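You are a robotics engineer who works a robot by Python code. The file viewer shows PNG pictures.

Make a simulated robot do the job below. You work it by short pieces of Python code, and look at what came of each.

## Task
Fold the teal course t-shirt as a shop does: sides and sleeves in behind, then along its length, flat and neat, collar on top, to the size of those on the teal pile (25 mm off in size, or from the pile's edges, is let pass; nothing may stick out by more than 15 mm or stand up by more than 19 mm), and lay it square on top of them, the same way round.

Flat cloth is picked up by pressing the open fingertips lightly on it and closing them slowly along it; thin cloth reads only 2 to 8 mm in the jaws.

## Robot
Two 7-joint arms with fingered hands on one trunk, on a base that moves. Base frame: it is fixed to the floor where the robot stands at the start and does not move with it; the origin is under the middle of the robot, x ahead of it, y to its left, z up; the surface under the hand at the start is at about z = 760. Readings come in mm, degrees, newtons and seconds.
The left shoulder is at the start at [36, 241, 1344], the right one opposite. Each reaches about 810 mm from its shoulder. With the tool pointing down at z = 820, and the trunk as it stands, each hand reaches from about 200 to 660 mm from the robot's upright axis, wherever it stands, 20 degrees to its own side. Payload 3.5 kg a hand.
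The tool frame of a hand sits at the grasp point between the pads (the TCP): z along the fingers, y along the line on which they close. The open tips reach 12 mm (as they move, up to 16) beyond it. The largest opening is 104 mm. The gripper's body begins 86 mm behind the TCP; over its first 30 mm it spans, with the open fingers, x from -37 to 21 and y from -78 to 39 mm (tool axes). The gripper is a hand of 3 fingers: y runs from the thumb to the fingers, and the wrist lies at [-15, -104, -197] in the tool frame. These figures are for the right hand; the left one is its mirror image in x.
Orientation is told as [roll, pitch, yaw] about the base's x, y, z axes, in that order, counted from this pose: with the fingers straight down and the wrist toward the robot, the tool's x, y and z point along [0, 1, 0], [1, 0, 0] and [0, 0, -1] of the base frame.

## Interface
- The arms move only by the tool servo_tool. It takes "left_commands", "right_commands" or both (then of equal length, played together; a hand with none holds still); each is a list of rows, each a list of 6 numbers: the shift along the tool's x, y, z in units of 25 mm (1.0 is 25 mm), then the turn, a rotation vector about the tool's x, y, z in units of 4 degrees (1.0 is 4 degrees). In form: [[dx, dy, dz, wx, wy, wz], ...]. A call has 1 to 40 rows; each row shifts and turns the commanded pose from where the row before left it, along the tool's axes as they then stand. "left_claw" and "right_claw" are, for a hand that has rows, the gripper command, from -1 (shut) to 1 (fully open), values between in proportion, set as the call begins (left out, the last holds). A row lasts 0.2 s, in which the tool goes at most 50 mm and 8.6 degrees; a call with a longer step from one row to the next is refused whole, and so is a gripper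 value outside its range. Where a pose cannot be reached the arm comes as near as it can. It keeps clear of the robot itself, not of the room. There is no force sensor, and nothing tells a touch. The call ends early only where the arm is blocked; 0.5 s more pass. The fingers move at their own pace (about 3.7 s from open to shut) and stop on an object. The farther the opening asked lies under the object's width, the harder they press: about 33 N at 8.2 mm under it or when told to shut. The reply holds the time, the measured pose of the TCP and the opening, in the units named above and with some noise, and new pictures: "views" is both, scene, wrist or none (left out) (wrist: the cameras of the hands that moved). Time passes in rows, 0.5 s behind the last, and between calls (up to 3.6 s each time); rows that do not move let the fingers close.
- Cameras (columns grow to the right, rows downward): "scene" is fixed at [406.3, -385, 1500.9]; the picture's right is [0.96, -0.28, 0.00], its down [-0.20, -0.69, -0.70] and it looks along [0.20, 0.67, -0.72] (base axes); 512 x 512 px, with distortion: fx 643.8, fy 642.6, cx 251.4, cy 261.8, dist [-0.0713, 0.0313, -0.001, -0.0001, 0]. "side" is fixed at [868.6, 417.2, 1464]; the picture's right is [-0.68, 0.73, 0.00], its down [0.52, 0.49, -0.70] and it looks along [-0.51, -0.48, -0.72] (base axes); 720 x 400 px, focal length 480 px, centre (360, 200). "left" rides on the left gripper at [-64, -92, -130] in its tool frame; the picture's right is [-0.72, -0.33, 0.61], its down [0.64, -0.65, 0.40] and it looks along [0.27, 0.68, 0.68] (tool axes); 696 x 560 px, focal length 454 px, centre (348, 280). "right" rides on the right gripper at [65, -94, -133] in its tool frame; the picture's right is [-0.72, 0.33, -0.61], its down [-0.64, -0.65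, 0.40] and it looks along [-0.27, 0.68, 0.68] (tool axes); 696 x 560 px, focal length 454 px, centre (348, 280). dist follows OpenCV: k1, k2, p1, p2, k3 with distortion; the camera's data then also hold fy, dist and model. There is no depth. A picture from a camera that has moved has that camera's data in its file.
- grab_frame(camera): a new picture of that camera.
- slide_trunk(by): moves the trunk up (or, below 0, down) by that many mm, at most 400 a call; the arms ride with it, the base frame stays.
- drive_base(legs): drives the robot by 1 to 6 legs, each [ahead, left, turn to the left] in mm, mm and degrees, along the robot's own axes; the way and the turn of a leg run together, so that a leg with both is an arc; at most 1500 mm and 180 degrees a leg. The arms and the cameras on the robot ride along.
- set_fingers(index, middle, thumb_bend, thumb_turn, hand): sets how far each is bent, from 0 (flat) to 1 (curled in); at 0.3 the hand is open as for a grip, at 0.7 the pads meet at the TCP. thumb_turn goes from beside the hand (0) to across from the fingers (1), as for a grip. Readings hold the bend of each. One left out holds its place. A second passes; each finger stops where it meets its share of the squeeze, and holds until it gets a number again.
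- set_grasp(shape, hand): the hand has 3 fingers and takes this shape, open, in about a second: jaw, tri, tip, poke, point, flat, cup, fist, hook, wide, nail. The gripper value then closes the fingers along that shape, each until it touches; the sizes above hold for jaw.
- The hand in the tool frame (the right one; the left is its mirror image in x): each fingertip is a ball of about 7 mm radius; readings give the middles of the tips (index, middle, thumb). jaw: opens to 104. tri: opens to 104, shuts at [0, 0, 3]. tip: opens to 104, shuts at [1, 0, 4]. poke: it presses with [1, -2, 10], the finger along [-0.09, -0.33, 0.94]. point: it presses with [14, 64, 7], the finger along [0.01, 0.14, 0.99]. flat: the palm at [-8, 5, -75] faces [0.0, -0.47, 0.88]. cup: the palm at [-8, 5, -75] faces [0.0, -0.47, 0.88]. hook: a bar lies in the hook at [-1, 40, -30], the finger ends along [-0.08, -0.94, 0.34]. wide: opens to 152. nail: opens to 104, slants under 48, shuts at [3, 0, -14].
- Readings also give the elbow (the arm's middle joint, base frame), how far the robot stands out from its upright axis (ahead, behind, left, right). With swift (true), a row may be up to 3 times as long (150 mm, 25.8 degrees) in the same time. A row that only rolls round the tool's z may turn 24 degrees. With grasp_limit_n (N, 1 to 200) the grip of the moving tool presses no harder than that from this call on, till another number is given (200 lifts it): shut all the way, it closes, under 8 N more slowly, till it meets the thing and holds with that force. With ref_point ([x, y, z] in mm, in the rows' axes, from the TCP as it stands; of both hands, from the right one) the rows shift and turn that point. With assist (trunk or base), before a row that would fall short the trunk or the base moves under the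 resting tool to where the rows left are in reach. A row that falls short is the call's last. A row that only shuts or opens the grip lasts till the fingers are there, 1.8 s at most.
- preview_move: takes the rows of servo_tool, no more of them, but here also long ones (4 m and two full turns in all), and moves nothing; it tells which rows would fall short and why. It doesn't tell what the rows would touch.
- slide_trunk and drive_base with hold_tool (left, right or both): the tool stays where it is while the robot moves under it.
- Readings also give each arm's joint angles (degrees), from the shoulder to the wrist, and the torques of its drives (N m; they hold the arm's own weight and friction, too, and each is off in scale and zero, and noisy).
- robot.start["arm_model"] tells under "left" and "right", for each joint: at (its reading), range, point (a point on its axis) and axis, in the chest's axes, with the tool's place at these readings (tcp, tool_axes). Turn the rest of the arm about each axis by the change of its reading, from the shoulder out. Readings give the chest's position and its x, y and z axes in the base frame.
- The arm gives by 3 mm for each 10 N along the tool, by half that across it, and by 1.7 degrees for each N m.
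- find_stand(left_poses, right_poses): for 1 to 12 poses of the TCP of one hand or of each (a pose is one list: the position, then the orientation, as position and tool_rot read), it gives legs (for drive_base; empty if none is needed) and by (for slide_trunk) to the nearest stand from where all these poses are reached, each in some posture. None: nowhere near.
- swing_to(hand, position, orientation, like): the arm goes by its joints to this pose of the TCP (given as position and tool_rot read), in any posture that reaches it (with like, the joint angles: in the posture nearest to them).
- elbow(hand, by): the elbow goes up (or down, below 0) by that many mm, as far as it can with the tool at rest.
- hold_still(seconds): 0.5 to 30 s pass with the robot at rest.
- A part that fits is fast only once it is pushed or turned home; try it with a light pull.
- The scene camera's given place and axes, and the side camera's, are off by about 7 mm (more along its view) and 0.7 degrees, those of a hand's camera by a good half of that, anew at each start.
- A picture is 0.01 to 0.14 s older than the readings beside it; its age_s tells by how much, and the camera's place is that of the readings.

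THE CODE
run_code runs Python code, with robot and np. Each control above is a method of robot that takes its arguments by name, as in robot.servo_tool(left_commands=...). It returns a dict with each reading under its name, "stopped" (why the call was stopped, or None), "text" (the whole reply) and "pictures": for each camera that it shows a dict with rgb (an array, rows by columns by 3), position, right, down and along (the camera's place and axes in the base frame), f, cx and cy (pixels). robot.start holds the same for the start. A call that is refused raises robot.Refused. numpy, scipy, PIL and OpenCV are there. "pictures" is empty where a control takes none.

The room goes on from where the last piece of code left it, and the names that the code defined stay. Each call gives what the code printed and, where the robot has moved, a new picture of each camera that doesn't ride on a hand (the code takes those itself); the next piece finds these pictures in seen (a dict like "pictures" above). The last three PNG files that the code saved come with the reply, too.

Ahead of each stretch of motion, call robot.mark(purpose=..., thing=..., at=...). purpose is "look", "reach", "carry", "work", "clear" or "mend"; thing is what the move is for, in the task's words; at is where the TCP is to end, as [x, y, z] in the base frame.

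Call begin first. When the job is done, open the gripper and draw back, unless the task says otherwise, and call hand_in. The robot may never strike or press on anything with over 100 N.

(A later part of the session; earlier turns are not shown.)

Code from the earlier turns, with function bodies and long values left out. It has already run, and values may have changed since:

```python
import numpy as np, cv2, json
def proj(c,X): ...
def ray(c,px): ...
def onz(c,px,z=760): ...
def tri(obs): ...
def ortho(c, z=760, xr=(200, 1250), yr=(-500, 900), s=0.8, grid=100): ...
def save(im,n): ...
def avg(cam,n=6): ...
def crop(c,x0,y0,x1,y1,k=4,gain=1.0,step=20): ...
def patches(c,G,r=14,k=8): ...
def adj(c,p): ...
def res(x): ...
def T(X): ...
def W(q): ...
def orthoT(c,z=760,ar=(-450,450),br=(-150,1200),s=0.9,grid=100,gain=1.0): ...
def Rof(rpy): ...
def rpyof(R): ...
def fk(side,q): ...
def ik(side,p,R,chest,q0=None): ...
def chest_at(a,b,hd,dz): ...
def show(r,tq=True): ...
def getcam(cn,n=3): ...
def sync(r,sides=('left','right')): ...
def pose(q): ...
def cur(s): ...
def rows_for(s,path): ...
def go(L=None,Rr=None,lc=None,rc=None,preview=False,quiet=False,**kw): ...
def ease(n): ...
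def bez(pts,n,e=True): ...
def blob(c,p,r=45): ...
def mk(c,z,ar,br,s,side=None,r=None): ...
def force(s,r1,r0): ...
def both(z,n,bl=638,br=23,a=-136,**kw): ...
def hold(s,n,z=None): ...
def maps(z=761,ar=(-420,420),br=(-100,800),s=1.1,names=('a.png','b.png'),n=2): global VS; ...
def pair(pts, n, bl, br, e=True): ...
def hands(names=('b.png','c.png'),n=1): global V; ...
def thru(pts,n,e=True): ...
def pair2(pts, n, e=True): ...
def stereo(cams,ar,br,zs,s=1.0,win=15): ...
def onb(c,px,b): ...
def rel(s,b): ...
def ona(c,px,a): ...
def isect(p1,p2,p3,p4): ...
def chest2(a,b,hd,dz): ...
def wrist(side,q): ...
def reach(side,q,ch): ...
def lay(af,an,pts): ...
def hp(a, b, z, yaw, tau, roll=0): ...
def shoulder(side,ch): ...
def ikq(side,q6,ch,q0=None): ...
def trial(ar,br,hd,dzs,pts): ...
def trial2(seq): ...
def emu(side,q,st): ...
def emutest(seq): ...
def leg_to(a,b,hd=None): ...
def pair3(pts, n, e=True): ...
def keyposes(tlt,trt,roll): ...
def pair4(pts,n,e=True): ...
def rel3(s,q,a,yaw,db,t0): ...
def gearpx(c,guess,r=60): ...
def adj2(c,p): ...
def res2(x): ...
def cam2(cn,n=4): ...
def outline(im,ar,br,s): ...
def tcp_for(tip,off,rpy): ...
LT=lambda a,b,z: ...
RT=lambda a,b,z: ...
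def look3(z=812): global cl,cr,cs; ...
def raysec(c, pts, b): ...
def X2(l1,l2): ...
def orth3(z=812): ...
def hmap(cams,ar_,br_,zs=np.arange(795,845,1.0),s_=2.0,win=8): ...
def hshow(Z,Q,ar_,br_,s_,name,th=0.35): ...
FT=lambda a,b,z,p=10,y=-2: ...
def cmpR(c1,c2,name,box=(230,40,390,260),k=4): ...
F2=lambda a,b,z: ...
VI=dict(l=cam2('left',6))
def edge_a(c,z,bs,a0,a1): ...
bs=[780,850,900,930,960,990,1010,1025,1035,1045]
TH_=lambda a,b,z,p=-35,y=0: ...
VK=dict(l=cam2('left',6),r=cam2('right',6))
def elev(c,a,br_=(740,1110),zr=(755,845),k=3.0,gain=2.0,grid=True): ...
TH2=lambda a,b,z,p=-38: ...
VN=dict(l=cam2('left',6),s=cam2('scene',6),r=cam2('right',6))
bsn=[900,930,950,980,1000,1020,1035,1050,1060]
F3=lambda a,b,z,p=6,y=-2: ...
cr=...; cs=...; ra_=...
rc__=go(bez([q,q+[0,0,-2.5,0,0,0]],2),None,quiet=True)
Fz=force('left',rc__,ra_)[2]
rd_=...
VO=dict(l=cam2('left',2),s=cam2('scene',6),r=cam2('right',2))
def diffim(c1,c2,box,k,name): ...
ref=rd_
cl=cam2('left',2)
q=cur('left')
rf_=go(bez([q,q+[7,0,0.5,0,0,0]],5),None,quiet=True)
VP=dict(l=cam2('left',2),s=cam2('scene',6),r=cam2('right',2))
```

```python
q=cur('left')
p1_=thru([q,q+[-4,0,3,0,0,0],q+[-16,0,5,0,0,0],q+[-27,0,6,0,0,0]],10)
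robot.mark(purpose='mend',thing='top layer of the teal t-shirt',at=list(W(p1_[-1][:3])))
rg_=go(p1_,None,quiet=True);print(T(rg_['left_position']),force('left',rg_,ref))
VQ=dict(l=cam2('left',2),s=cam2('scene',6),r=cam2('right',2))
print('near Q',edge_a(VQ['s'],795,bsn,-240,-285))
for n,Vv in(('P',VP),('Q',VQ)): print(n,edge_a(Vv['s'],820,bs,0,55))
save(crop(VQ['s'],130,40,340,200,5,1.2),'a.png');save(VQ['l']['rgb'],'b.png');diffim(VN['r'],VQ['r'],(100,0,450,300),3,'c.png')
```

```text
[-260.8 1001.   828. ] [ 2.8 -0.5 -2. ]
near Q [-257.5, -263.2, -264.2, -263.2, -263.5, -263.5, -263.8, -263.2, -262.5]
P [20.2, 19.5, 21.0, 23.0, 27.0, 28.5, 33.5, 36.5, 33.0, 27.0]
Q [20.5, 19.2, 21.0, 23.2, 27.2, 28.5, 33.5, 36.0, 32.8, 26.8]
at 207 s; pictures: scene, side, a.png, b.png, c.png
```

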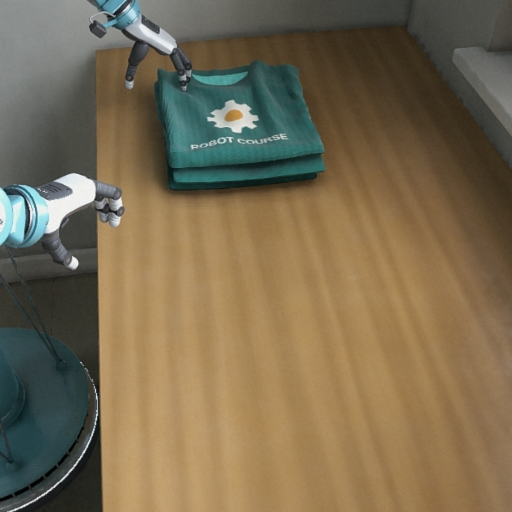

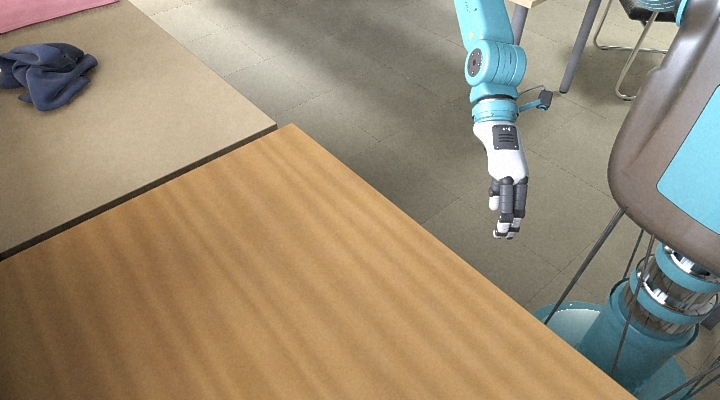

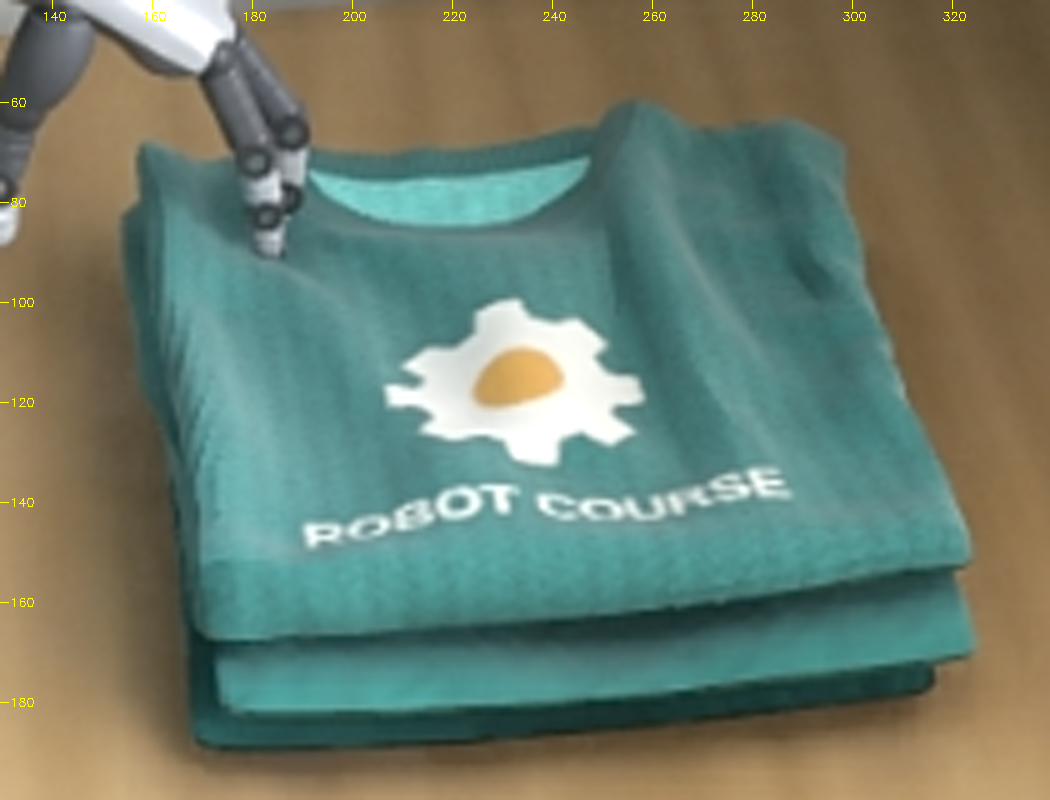

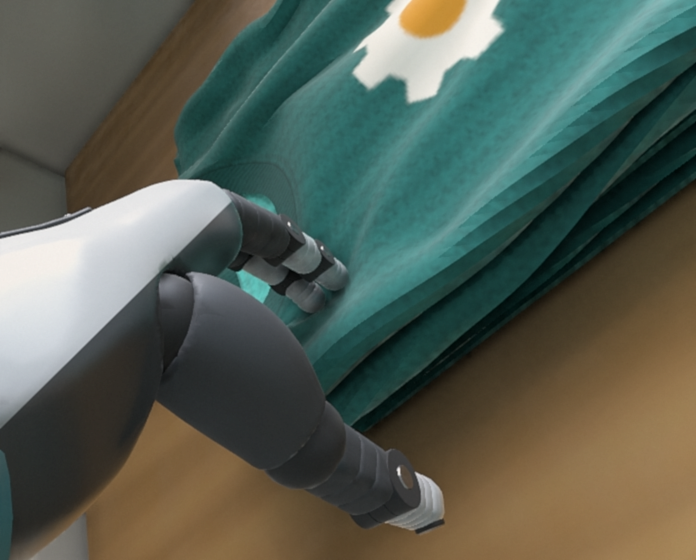

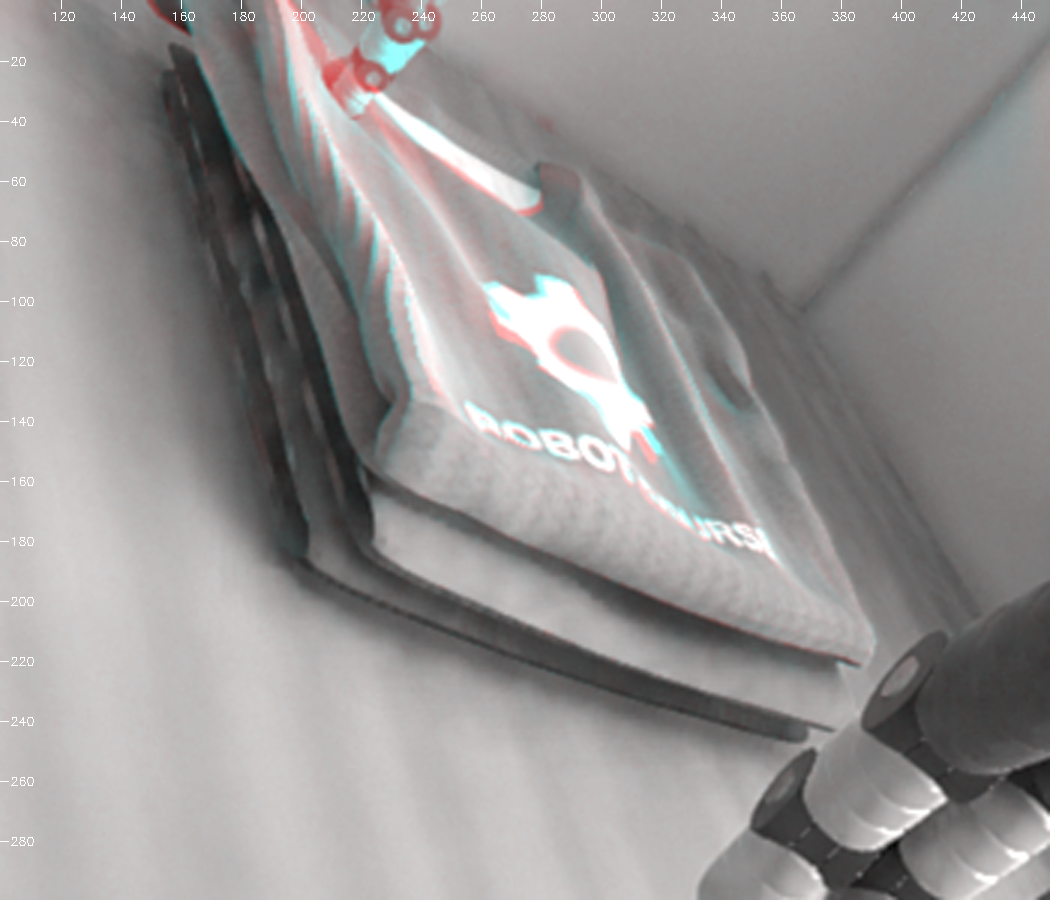

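```python
q=cur('left');OFF=np.array([1.2,1.5,-1.4,0,0,0]);F4=lambda a,b,z,p=6,y=-2:F3(a,b,z,p,y)-OFF
p1_=bez([q,F4(-210,1002,858),F4(-226,1035,862),F4(-229,1036,825)],9)
p2_=bez([F4(-229,1036,825),F4(-243,1036,823)],5)
p3_=bez([F4(-243,1036,823),F4(-243,1036,865),F4(-215,1030,885)],6)
robot.mark(purpose='mend',thing='near shoulder of the teal t-shirt',at=list(W(p2_[-1][:3])))
rh_=go(np.r_[p1_,p2_],None,quiet=True);print(T(rh_['left_elbow']),force('left',rh_,ref));c1=cam2('scene',3)
ri_=go(p3_,None,quiet=True);print(T(ri_['left_elbow']))
VR=dict(l=cam2('left',6),s=cam2('scene',6),r=cam2('right',4))
print('near R',edge_a(VR['s'],795,bsn,-240,-285))
save(np.hstack([crop(c1,130,40,240,200,5,1.2),crop(VR['s'],130,40,240,200,5,1.2)]),'a.png');save(VR['l']['rgb'],'b.png');save(crop(VR['r'],100,0,450,300,3,1.2),'c.png')
```

```text
[-574.9 1211.3 1160. ] [ 3.2 -0.8 -1.3]
[-563.7 1210.5 1177. ]
near R [-257.8, -263.0, -264.0, -263.0, -264.0, -264.5, -264.8, -265.0, -262.8]
at 212 s; pictures: scene, side, a.png, b.png, c.png
```

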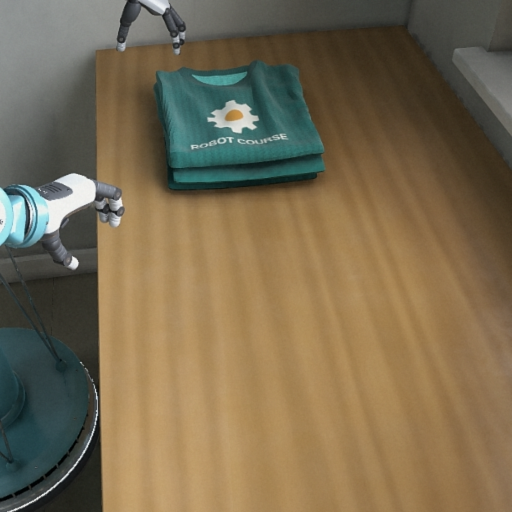

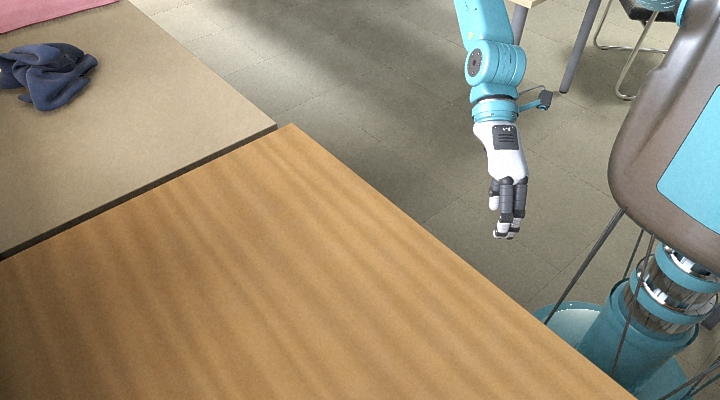

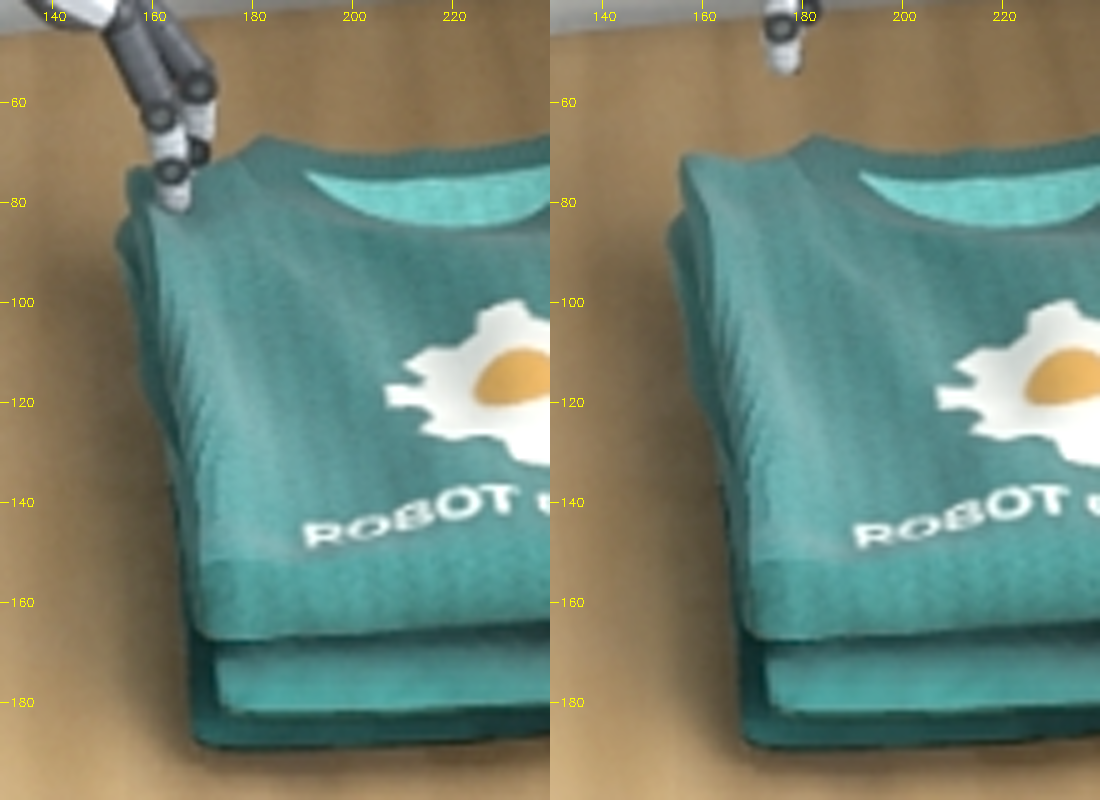

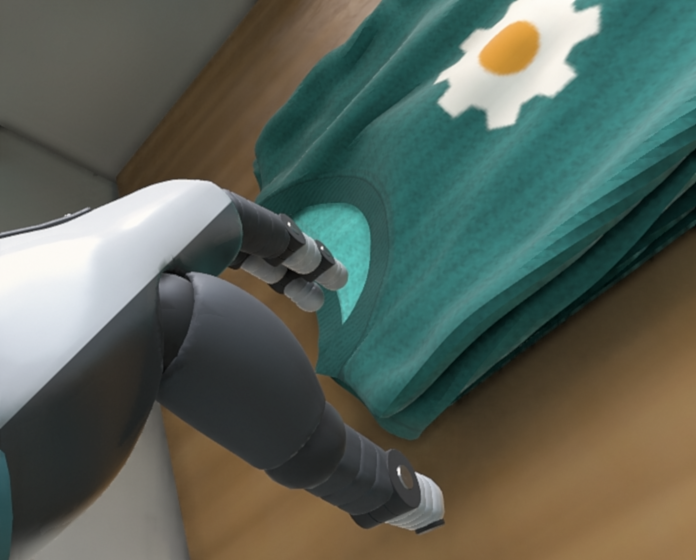

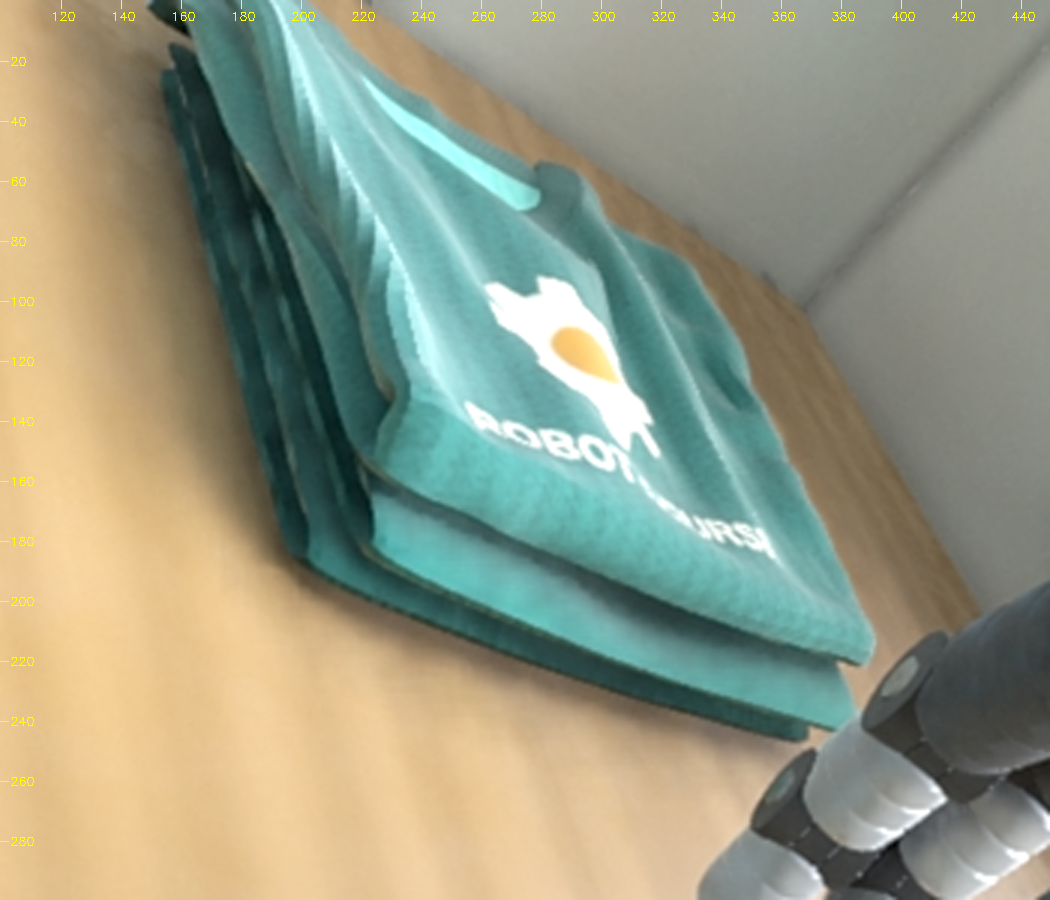

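```python
qL=np.array(ri_['left_joint angles']);qR=np.array(ri_['right_joint angles'])
for (ba,bb) in((-715,685),(-650,700),(-630,700)):
    ch=chest2(ba,bb,-0.4,-128)
    for sd,P6,q0 in (('left',hp(-50,755,822,-90,14),qL),('left',hp(-50,755,822,-70,14),qL),('right',hp(-190,755,822,90,14),qR),('right',hp(-190,755,822,70,14),qR),('left',F2(35,1015,800),qL),('left',F2(-230,1000,825),qL)):
        qq,e,el=ikq(sd,P6,ch,q0);print(ba,bb,sd,np.round(P6),np.round(qq),round(e,1),np.round(T(el)))
save(outline(orthoT(VK['l'],790,(-280,40),(680,900),3,50,1.3),(-280,40),(680,900),3),'a.png');print(T(VK['l']['position']),T(VI['l']['position']))
save(outline(orthoT(VI['l'],790,(-280,40),(680,900),3,50,1.3),(-280,40),(680,900),3),'b.png')
save(outline(orthoT(VK['r'],790,(-280,40),(680,900),3,50,1.1),(-280,40),(680,900),3),'c.png')
```

```text
-715 685 left [-50. 755. 822.   0.  14. -90.] [ 77.  -5. -66.  11.  84. -59. -82.] 47.6 [-373.  870. 1127.]
-715 685 left [-50. 755. 822.   5.  13. -69.] [ 76.  -6. -66.  11.  80. -52. -63.] 26.7 [-375.  867. 1124.]
-715 685 right [-190.  755.  822.    0.  -14.   90.] [ 59.  -0. -55.  43.  90. -59. -73.] 0.0 [-411.  468. 1046.]
-715 685 right [-190.  755.  822.    5.  -13.   69.] [ 57.   8. -66.  61.  82. -43. -39.] 0.0 [-419.  425. 1034.]
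-715 685 left [ -15. 1018.  817.    0.   14.   -7.] [ 76.  16. -70.  11.  76. -44. -14.] 31.7 [-375.  979. 1120.]
-715 685 left [-280. 1003.  842.    0.   14.   -7.] [ 69.  68. -89. 111.  54. -55.  47.] 0.0 [-533. 1194. 1154.]
-650 700 left [-50. 755. 822.   0.  14. -90.] [ 76.  -7. -64.  11.  81. -67. -79.] 10.6 [-312.  874. 1124.]
-650 700 left [-50. 755. 822.   5.  13. -69.] [ 73.   5. -76.  39.  78. -58. -42.] 0.0 [-312.  936. 1102.]
-650 700 right [-190.  755.  822.    0.  -14.   90.] [ 54.  15. -66.  73.  88. -51. -55.] 0.0 [-369.  407. 1022.]
-650 700 right [-190.  755.  822.    5.  -13.   69.] [ 57.  20. -77.  84.  72. -36. -18.] 0.0 [-367.  379. 1033.]
-650 700 left [ -15. 1018.  817.    0.   14.   -7.] [ 73.  29. -76.  39.  74. -53.   4.] 0.0 [-334. 1059. 1110.]
-650 700 left [-280. 1003.  842.    0.   14.   -7.] [ 65.  75. -90. 126.  45. -57.  57.] 0.0 [-500. 1223. 1161.]
-630 700 left [-50. 755. 822.   0.  14. -90.] [ 74.  -4. -67.  20.  82. -69. -73.] 0.1 [-292.  892. 1113.]
-630 700 left [-50. 755. 822.   5.  13. -69.] [ 72.  11. -80.  51.  77. -57. -34.] 0.0 [-295.  966. 1098.]
-630 700 right [-190.  755.  822.    0.  -14.   90.] [ 53.  17. -69.  79.  86. -49. -51.] 0.0 [-354.  393. 1020.]
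-630 700 right [-190.  755.  822.    5.  -13.   69.] [ 56.  22. -79.  89.  67. -35. -11.] 0.0 [-351.  369. 1034.]
-630 700 left [ -15. 1018.  817.    0.   14.   -7.] [ 72.  35. -80.  51.  72. -52.  12.] 0.0 [-330. 1089. 1112.]
-630 700 left [-280. 1003.  842.    0.   14.   -7.] [ 64.  77. -91. 129.  42. -57.  60.] 0.0 [-492. 1228. 1165.]
[-282.8  798.2 1039.3] [-125.2  848.9 1044.3]
at 212 s; pictures: a.png, b.png, c.png
```

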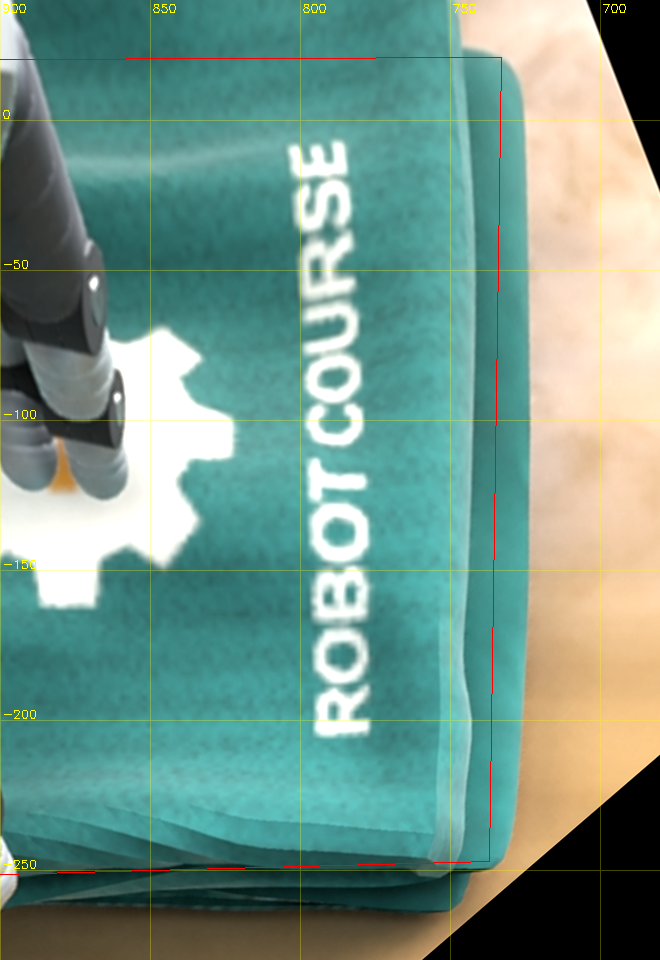

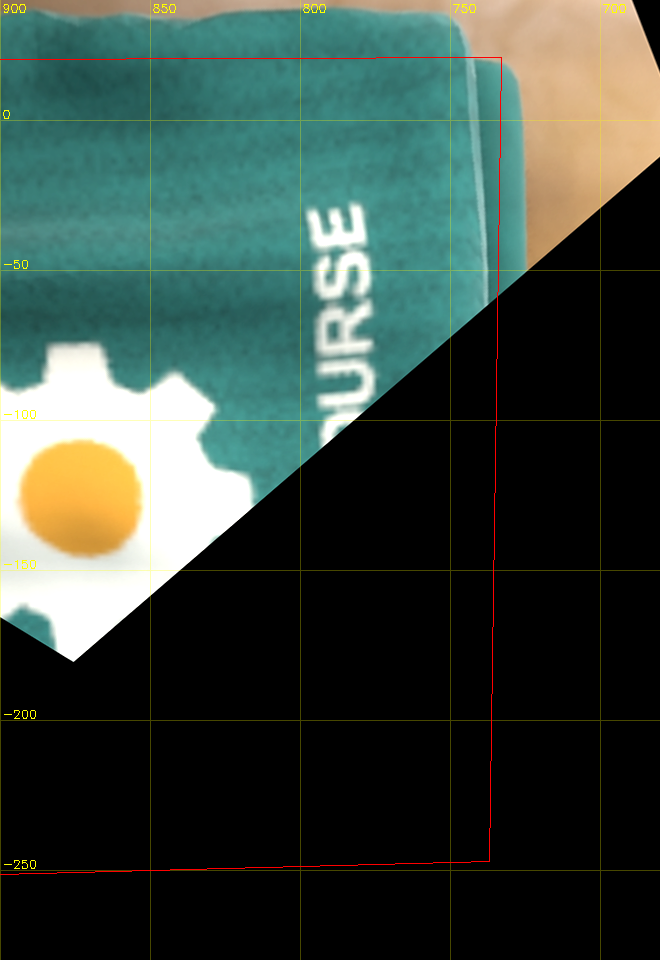

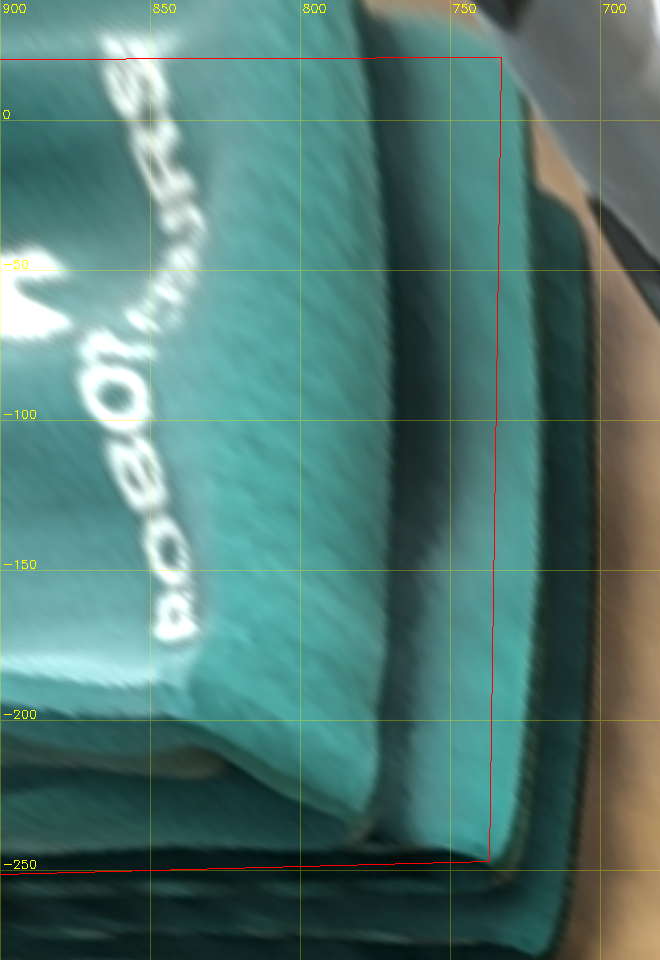

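```python
def tipose(side,a,b,z,gap,yaw,tau):
    # pose that puts the OUTER tip(s) at a,b,z
    y=gap/2+7.7
    off=[2.5,y,4] if side=='left' else [0,-y-0.5,3]
    return tcp_for([a,b,z],off,hp(0,0,0,yaw,tau)[3:])
ch=chest2(-625,715,-0.4,-128)
for sd,a_,yw,q0 in(('left',-32,-68,qL),('right',-203,82,qR)):
    for (b_,z_,g_) in((725,850,70),(725,807,70),(774,817,10),(745,817,10),(700,815,70)):
        P6=tipose(sd,a_,b_,z_,g_,yw,24);qq,e,el=ikq(sd,P6,ch,q0);print(sd,np.round(P6),np.round(qq),round(e,1),np.round(T(el)))
print(leg_to(-625,715))
```

```text
left [-50. 759. 869.   9.  22. -66.] [ 80.   7. -85.  56.  72. -66. -21.] 0.0 [-277.  962. 1132.]
left [-50. 759. 826.   9.  22. -66.] [ 76.   5. -86.  49.  71. -62. -24.] 0.0 [-283.  949. 1111.]
left [-39. 782. 825.   9.  22. -66.] [ 76.   6. -85.  47.  72. -62. -28.] 0.0 [-283.  958. 1111.]
left [-39. 753. 825.   9.  22. -66.] [ 76.   0. -84.  41.  71. -62. -29.] 0.0 [-285.  927. 1112.]
left [-50. 734. 834.   9.  22. -66.] [ 76.   0. -85.  45.  70. -63. -24.] 0.0 [-283.  925. 1115.]
right [-197.  763.  870.    4.  -24.   81.] [ 50.  26. -66.  92.  88. -40. -42.] 0.0 [-367.  365. 1019.]
right [-197.  763.  827.    4.  -24.   81.] [  85.   20. -125.   86.   29.   14.   48.] 0.0 [-289.  391. 1142.]
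right [-201.  785.  825.    4.  -24.   81.] [ 46.  20. -66.  85.  88. -38. -49.] 0.0 [-376.  393.  998.]
right [-201.  756.  825.    4.  -24.   81.] [ 44.  24. -64.  87.  90. -40. -52.] 0.0 [-386.  372.  998.]
right [-197.  738.  835.    4.  -24.   81.] [ 44.  27. -62.  89.  92. -42. -52.] 0.0 [-388.  359. 1003.]
[92.51701996322586, 35.71778358741567, 0.0]
at 212 s; pictures: none, as the robot has not moved
```

```python
LA,RA,LY,RY,TAU=-32,-203,-68,82,24
Lh=tipose('left',LA,727,852,70,LY,TAU);Rh=tipose('right',RA,727,852,70,RY,TAU)
q=cur('left');mid=Lh+[-92,-5,35,0,0,0];mid[3:]=hp(0,0,0,-52,20)[3:]
p1_=bez([q,(q+mid)/2+[10,0,10,0,0,0],mid],14)
x=go(p1_,None,preview=True)
if 'every row' in x['text']:
    robot.mark(purpose='mend',thing='fold edge of the teal t-shirt',at=list(W(Lh[:3])))
    r_=go(p1_,None,lc=70,quiet=True);print(T(r_['left_elbow']))
    r_=robot.drive_base(legs=[leg_to(-625,715)]);r_=robot.hold_still(seconds=0.5);sync(r_);show(r_)
    Lp=bez([cur('left'),Lh+[0,0,20,0,0,0],Lh],12);Rp=bez([cur('right'),Rh+[-40,-60,60,0,0,-5],Rh],12)
    x=go(Lp,Rp,preview=True)
```

```text
every row is in reach
left fingertips at the last pose, as now bent (base frame): [[658.0, 463.0, 886.0], [673.0, 471.0, 890.0], [607.0, 551.0, 917.0]]
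[-367.3  993.  1154. ]
t 216.7 stopped None base [149.9, 524.1, -6.7]
left T [-46.2 792.7 905.2] rot [12.4, 15.5, -56.5] gap 70.7 tips [[-6.3, 42.8, 3.9], [11.0, 41.6, 4.1], [0.1, -43.4, 2.9]]
   q [84.6, 18.9, -88.8, 75.1, 65.8, -64.2, 5.1] tq [14.48, 0.09, 5.67, 1.03, -0.13, 0.32, 0.01]
right T [-277.7  497.2  930.7] rot [-0.1, -15.1, 41.8] gap 59.9 tips [[6.3, 37.2, 4.6], [-9.7, 37.4, 3.8], [0.8, -38.1, 2.5]]
   q [39.2, 88.9, -63.9, 139.9, 49.1, -19.8, 18.4] tq [3.55, 7.06, 5.22, 2.18, 0.02, 0.59, 0.09]
every row is in reach
left fingertips at the last pose, as now bent (base frame): [[732.0, 463.0, 851.0], [748.0, 467.0, 854.0], [714.0, 539.0, 885.0]]
right fingertips at the last pose, as now bent (base frame): [[583.0, 556.0, 884.0], [599.0, 552.0, 883.0], [571.0, 488.0, 854.0]]
at 217 s; pictures: scene, side
```

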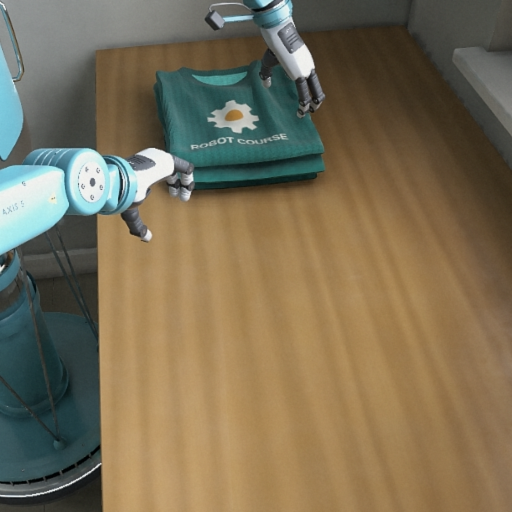

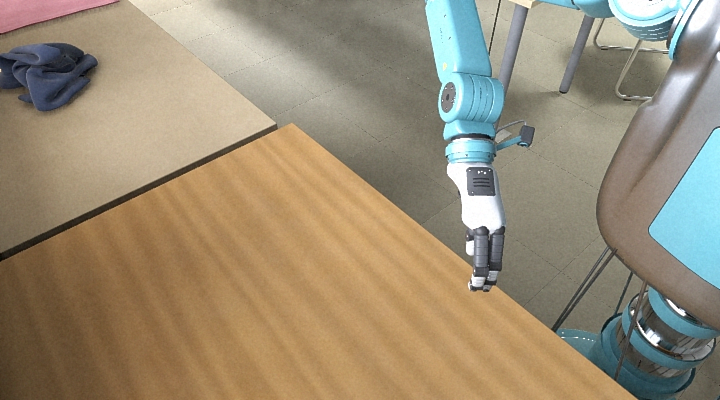

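```python
VS0=dict(s=cam2('scene',6),l=cam2('left',4),r=cam2('right',4))
rj_=go(Lp,Rp,lc=70,rc=70)
VS1=dict(s=cam2('scene',6),l=cam2('left',4),r=cam2('right',4))
A4,B4=(-280,50),(690,860)
save(np.hstack([outline(orthoT(VS1['l'],810,A4,B4,3,50,1.3),A4,B4,3),outline(orthoT(VS1['r'],810,A4,B4,3,50,1.1),A4,B4,3)]),'a.png')
save(VS1['l']['rgb'],'b.png');save(VS1['r']['rgb'],'c.png');print(T(VS1['l']['position']),T(VS1['r']['position']))
```

```text
t 219.5 stopped None base [149.9, 524.1, -6.7]
left T [-50.7 760.8 871.2] rot [9.5, 22.0, -72.3] gap 70.7 tips [[-6.3, 42.8, 3.9], [11.0, 41.6, 4.1], [0.1, -43.4, 2.9]]
   q [81.9, 8.3, -88.6, 58.8, 73.8, -65.1, -17.8] tq [14.49, -0.56, 4.64, 1.21, 0.03, 0.31, 0.05]
right T [-197.7  764.9  872.2] rot [3.6, -23.8, 74.7] gap 68.6 tips [[5.9, 42.6, 4.1], [-11.7, 42.7, 5.1], [-0.2, -42.8, 3.1]]
   q [55.2, 28.7, -73.4, 94.7, 91.5, -34.6, -40.3] tq [7.93, 0.02, 5.74, 3.31, 0.42, 0.53, 0.06]
left err [-0.4  0.1 -0.2]
right err [-0.7  0.1  0.1]
[-150.3  765.8 1024.9] [-272.7  636.6  958.2]
at 220 s; pictures: scene, side, a.png, b.png, c.png
```

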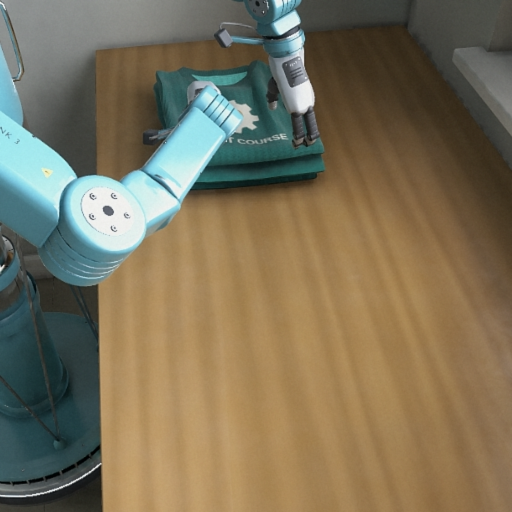

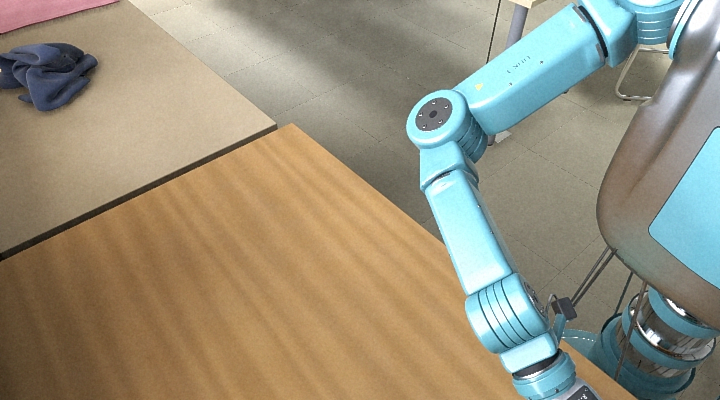

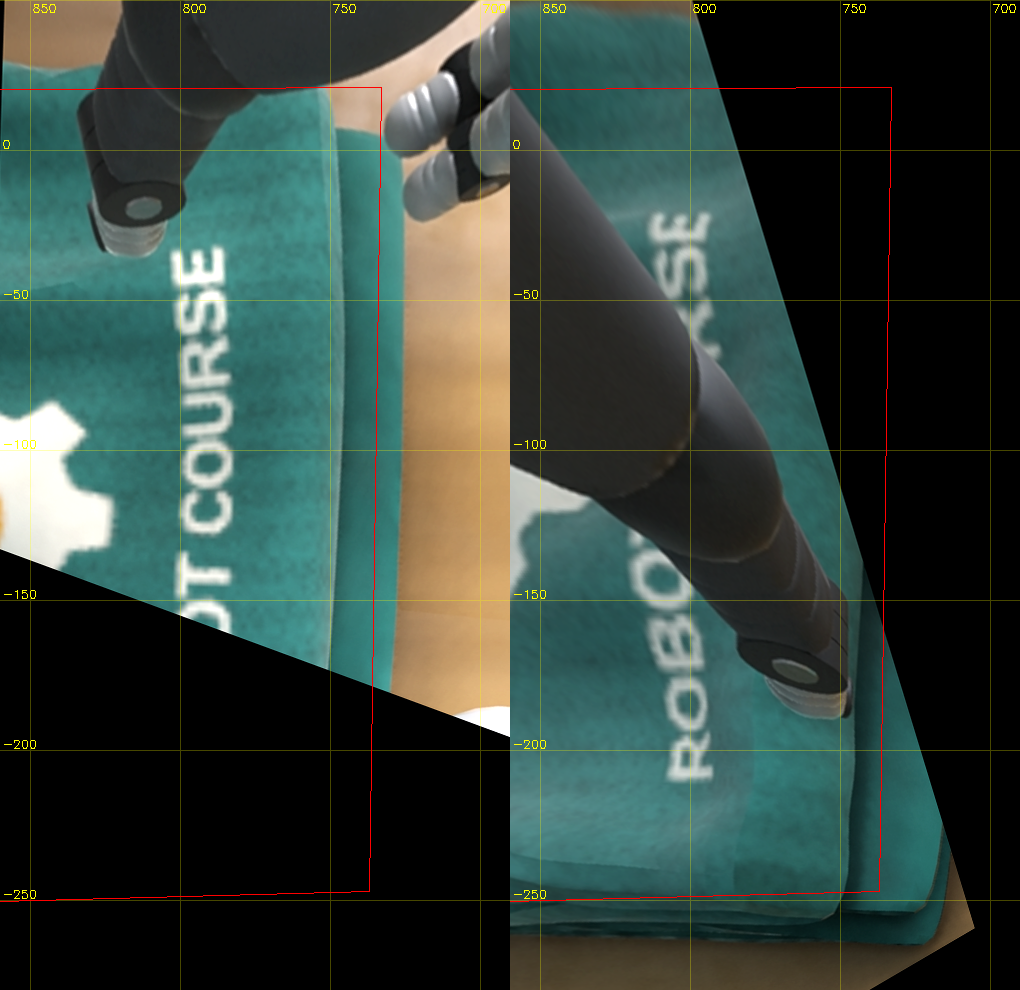

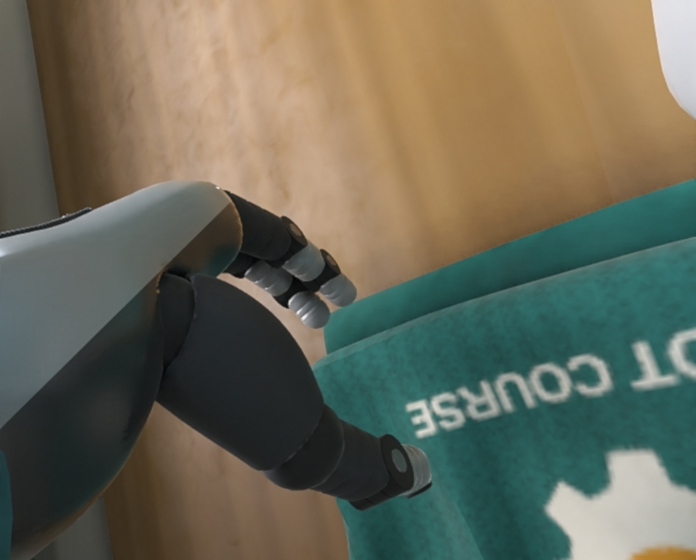

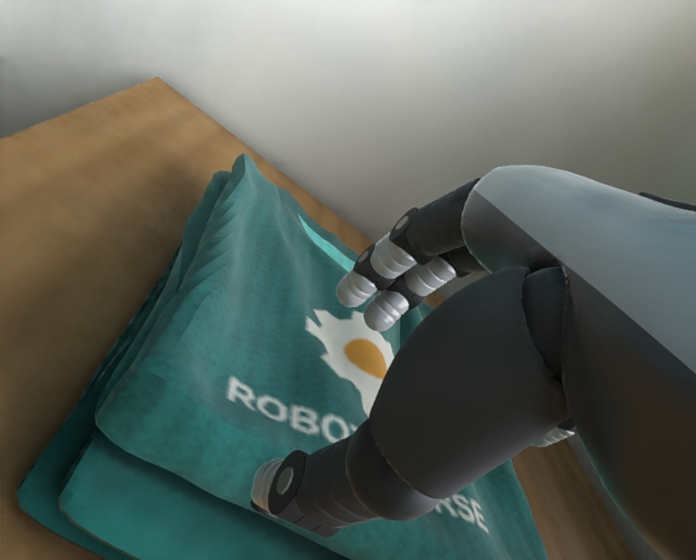

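```python
L1=tipose('left',LA,730,807,70,LY,TAU);R1=tipose('right',RA,734,806.5,70,RY,TAU)
rk_=go(bez([cur('left'),L1],7),bez([cur('right'),R1],7))
def tipsT(r,sd):
    R_=Rof(r[sd+'_tool_rot']);return np.round([T(np.array(r[sd+'_position'])+R_@np.array(t)) for t in r[sd+'_fingertips']],1)
print(tipsT(rk_,'left'),tipsT(rk_,'right'),force('left',rk_,rj_),force('right',rk_,rj_))
def look2():
    global cs,cl,cr
    cs=cam2('scene',4);cl=cam2('left',2);cr=cam2('right',2)
    save(crop(cs,140,40,340,200,5,1.2),'a.png');save(cl['rgb'],'b.png');save(cr['rgb'],'c.png')
look2()
```

```text
t 221.4 stopped None base [149.9, 524.1, -6.7]
left T [-50.2 763.4 826.9] rot [9.5, 21.9, -72.3] gap 70.7 tips [[-6.3, 42.8, 3.9], [11.0, 41.6, 4.1], [0.1, -43.4, 2.9]]
   q [77.3, 6.2, -89.0, 52.8, 72.1, -60.6, -21.0] tq [13.85, -0.27, 3.78, 1.23, -0.06, 0.16, 0.01]
right T [-196.7  771.6  827.8] rot [3.7, -23.8, 74.5] gap 68.2 tips [[5.9, 42.6, 4.1], [-11.7, 42.7, 5.1], [-0.2, -42.4, 2.5]]
   q [50.6, 25.0, -72.7, 87.0, 94.3, -33.5, -49.7] tq [7.68, -0.21, 4.43, 3.42, 0.12, 0.2, 0.02]
left err [ 0.1 -0.3  0.5]
right err [ 0.3 -0.3  1.2]
[[-39.8 726.5 806.4]
 [-24.3 733.6 809.3]
 [-66.6 801.3 840.4]] [[-196.4  812.5  841.6]
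 [-179.   810.7  839.7]
 [-202.7  734.3  808.4]] [ 0.1 -0.5  1.4] [ 0.5 -0.7  2. ]
at 221 s; pictures: scene, side, a.png, b.png, c.png
```

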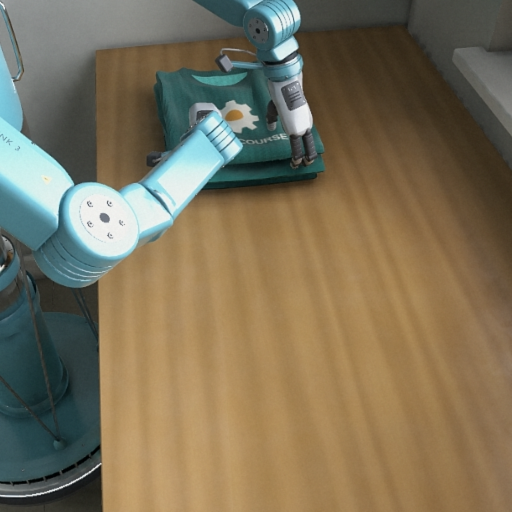

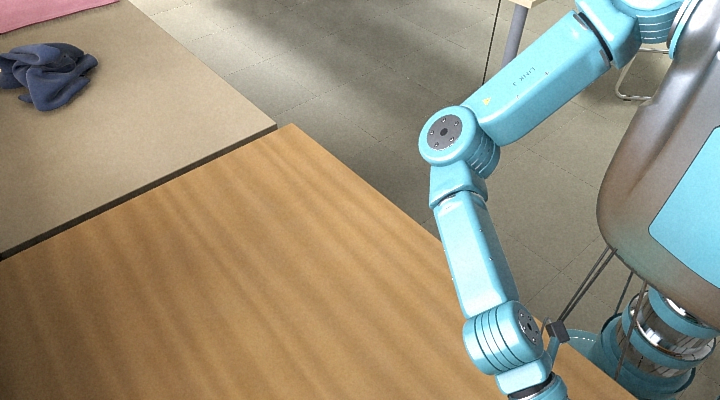

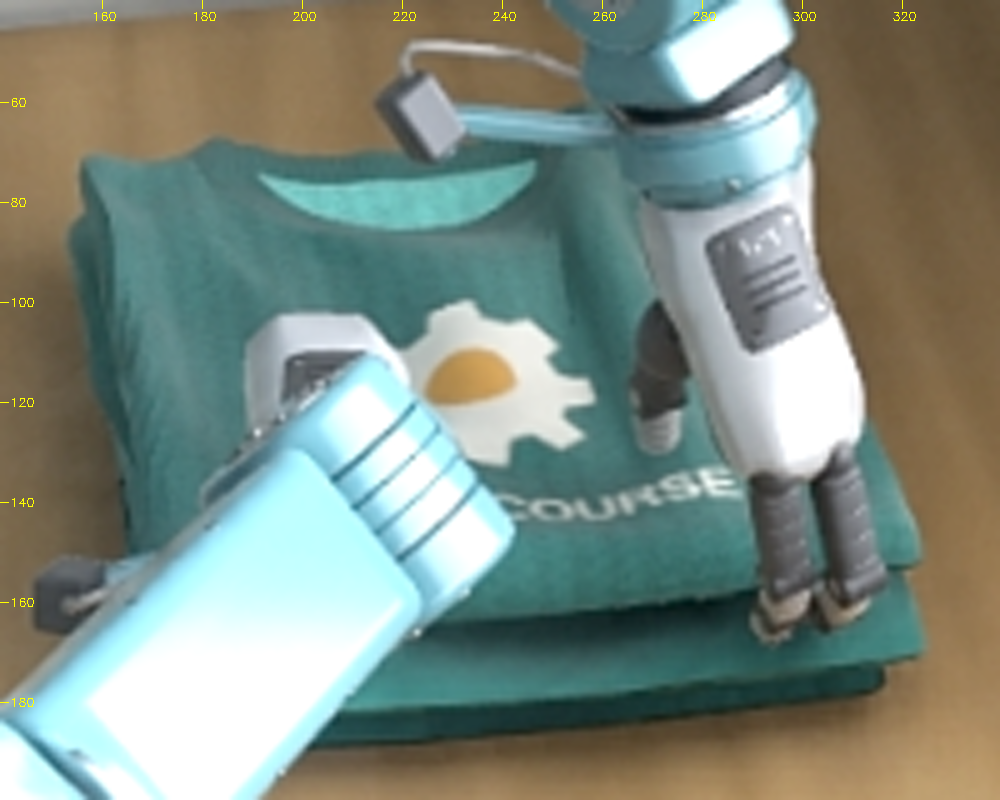

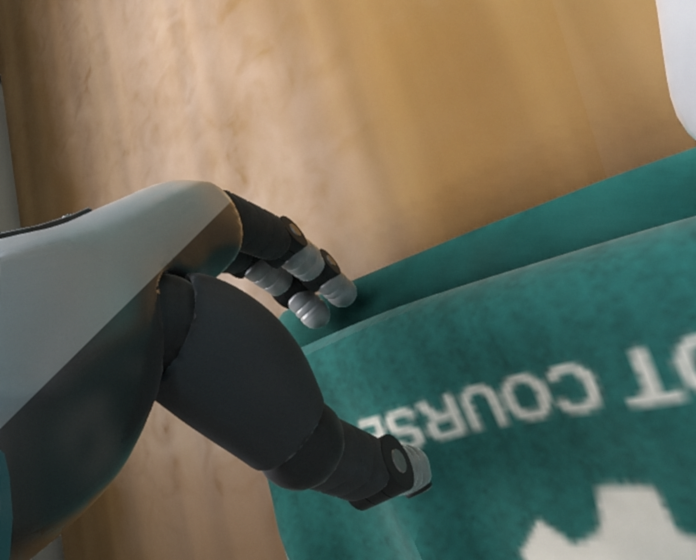

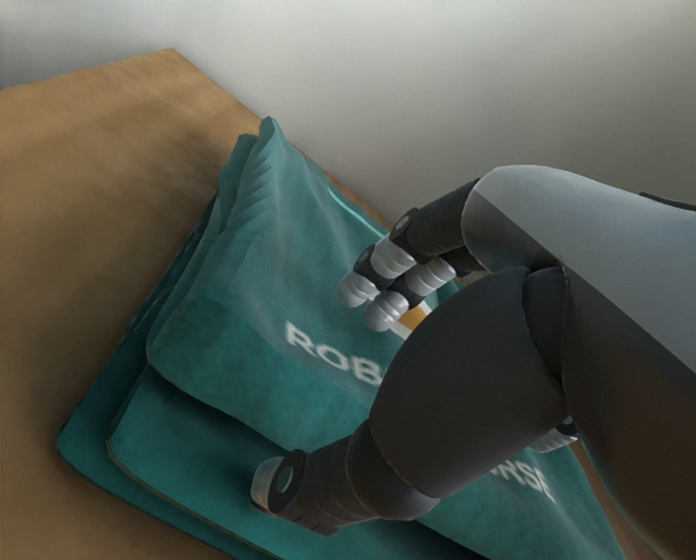

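```python
n=12;tt=np.arange(1,n+1)*0.2
gaps=np.clip(70-28*(tt+0.15),10,70);u=tt/tt[-1]
Ls=np.array([tipose('left',LA,730+46*ui,np.interp(ui,[0,.35,.65,1],[807,807,811,816]),g,LY,TAU) for ui,g in zip(u,gaps)])
Rs=np.array([tipose('right',RA,734+47*ui,np.interp(ui,[0,.1,.38,.65,1],[807,808,808,811,816]),g,RY,TAU) for ui,g in zip(u,gaps)])
print(Ls[:,:3].round(),Rs[:,:3].round())
robot.mark(purpose='mend',thing='fold edge of the teal t-shirt',at=list(W(Ls[-1][:3])))
rl_=go(Ls,Rs,lc=0,rc=0)
print(tipsT(rl_,'left'),tipsT(rl_,'right'),force('left',rl_,rj_),force('right',rl_,rj_))
look2();VT=dict(s=cs,l=cl,r=cr)
```

```text
[[-48. 763. 825.]
 [-47. 765. 823.]
 [-46. 766. 822.]
 [-45. 768. 821.]
 [-44. 769. 821.]
 [-43. 771. 821.]
 [-42. 772. 821.]
 [-41. 774. 821.]
 [-40. 775. 822.]
 [-39. 777. 822.]
 [-39. 780. 823.]
 [-39. 784. 824.]] [[-198.  771.  826.]
 [-198.  773.  825.]
 [-198.  774.  824.]
 [-199.  775.  823.]
 [-199.  777.  822.]
 [-200.  778.  822.]
 [-200.  780.  822.]
 [-200.  781.  822.]
 [-201.  782.  822.]
 [-201.  784.  822.]
 [-201.  788.  823.]
 [-201.  792.  824.]]
t 224.2 stopped None base [149.9, 524.1, -6.7]
left T [-39.7 784.  824.4] rot [9.5, 22.0, -72.3] gap 2.6 tips [[-5.8, 12.4, 4.4], [10.5, 5.7, 5.2], [-0.1, -12.8, 3.9]]
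   q [77.0, 7.6, -87.9, 50.7, 73.1, -60.3, -25.0] tq [14.67, -1.0, 4.1, 0.71, -0.12, 0.22, -0.04]
right T [-201.5  791.7  825.3] rot [3.6, -23.9, 74.6] gap 0.0 tips [[6.0, 5.9, 5.0], [-10.8, 5.7, 6.5], [-0.3, -15.1, 4.6]]
   q [51.8, 22.5, -75.6, 86.1, 92.3, -31.1, -46.8] tq [7.3, -1.01, 4.11, 4.04, 0.43, 0.13, 0.15]
left err [-0.7 -0.3  0.3]
right err [-0.3 -0.   1.2]
[[-40.4 773.2 814.8]
 [-27.9 784.9 819.1]
 [-44.7 796.3 825.6]] [[-206.6  799.8  823.5]
 [-190.   798.1  821.1]
 [-203.4  779.9  815. ]] [-0.2 -0.3  0.2] [ 1.8 -1.5  1.4]
at 225 s; pictures: scene, side, a.png, b.png, c.png
```

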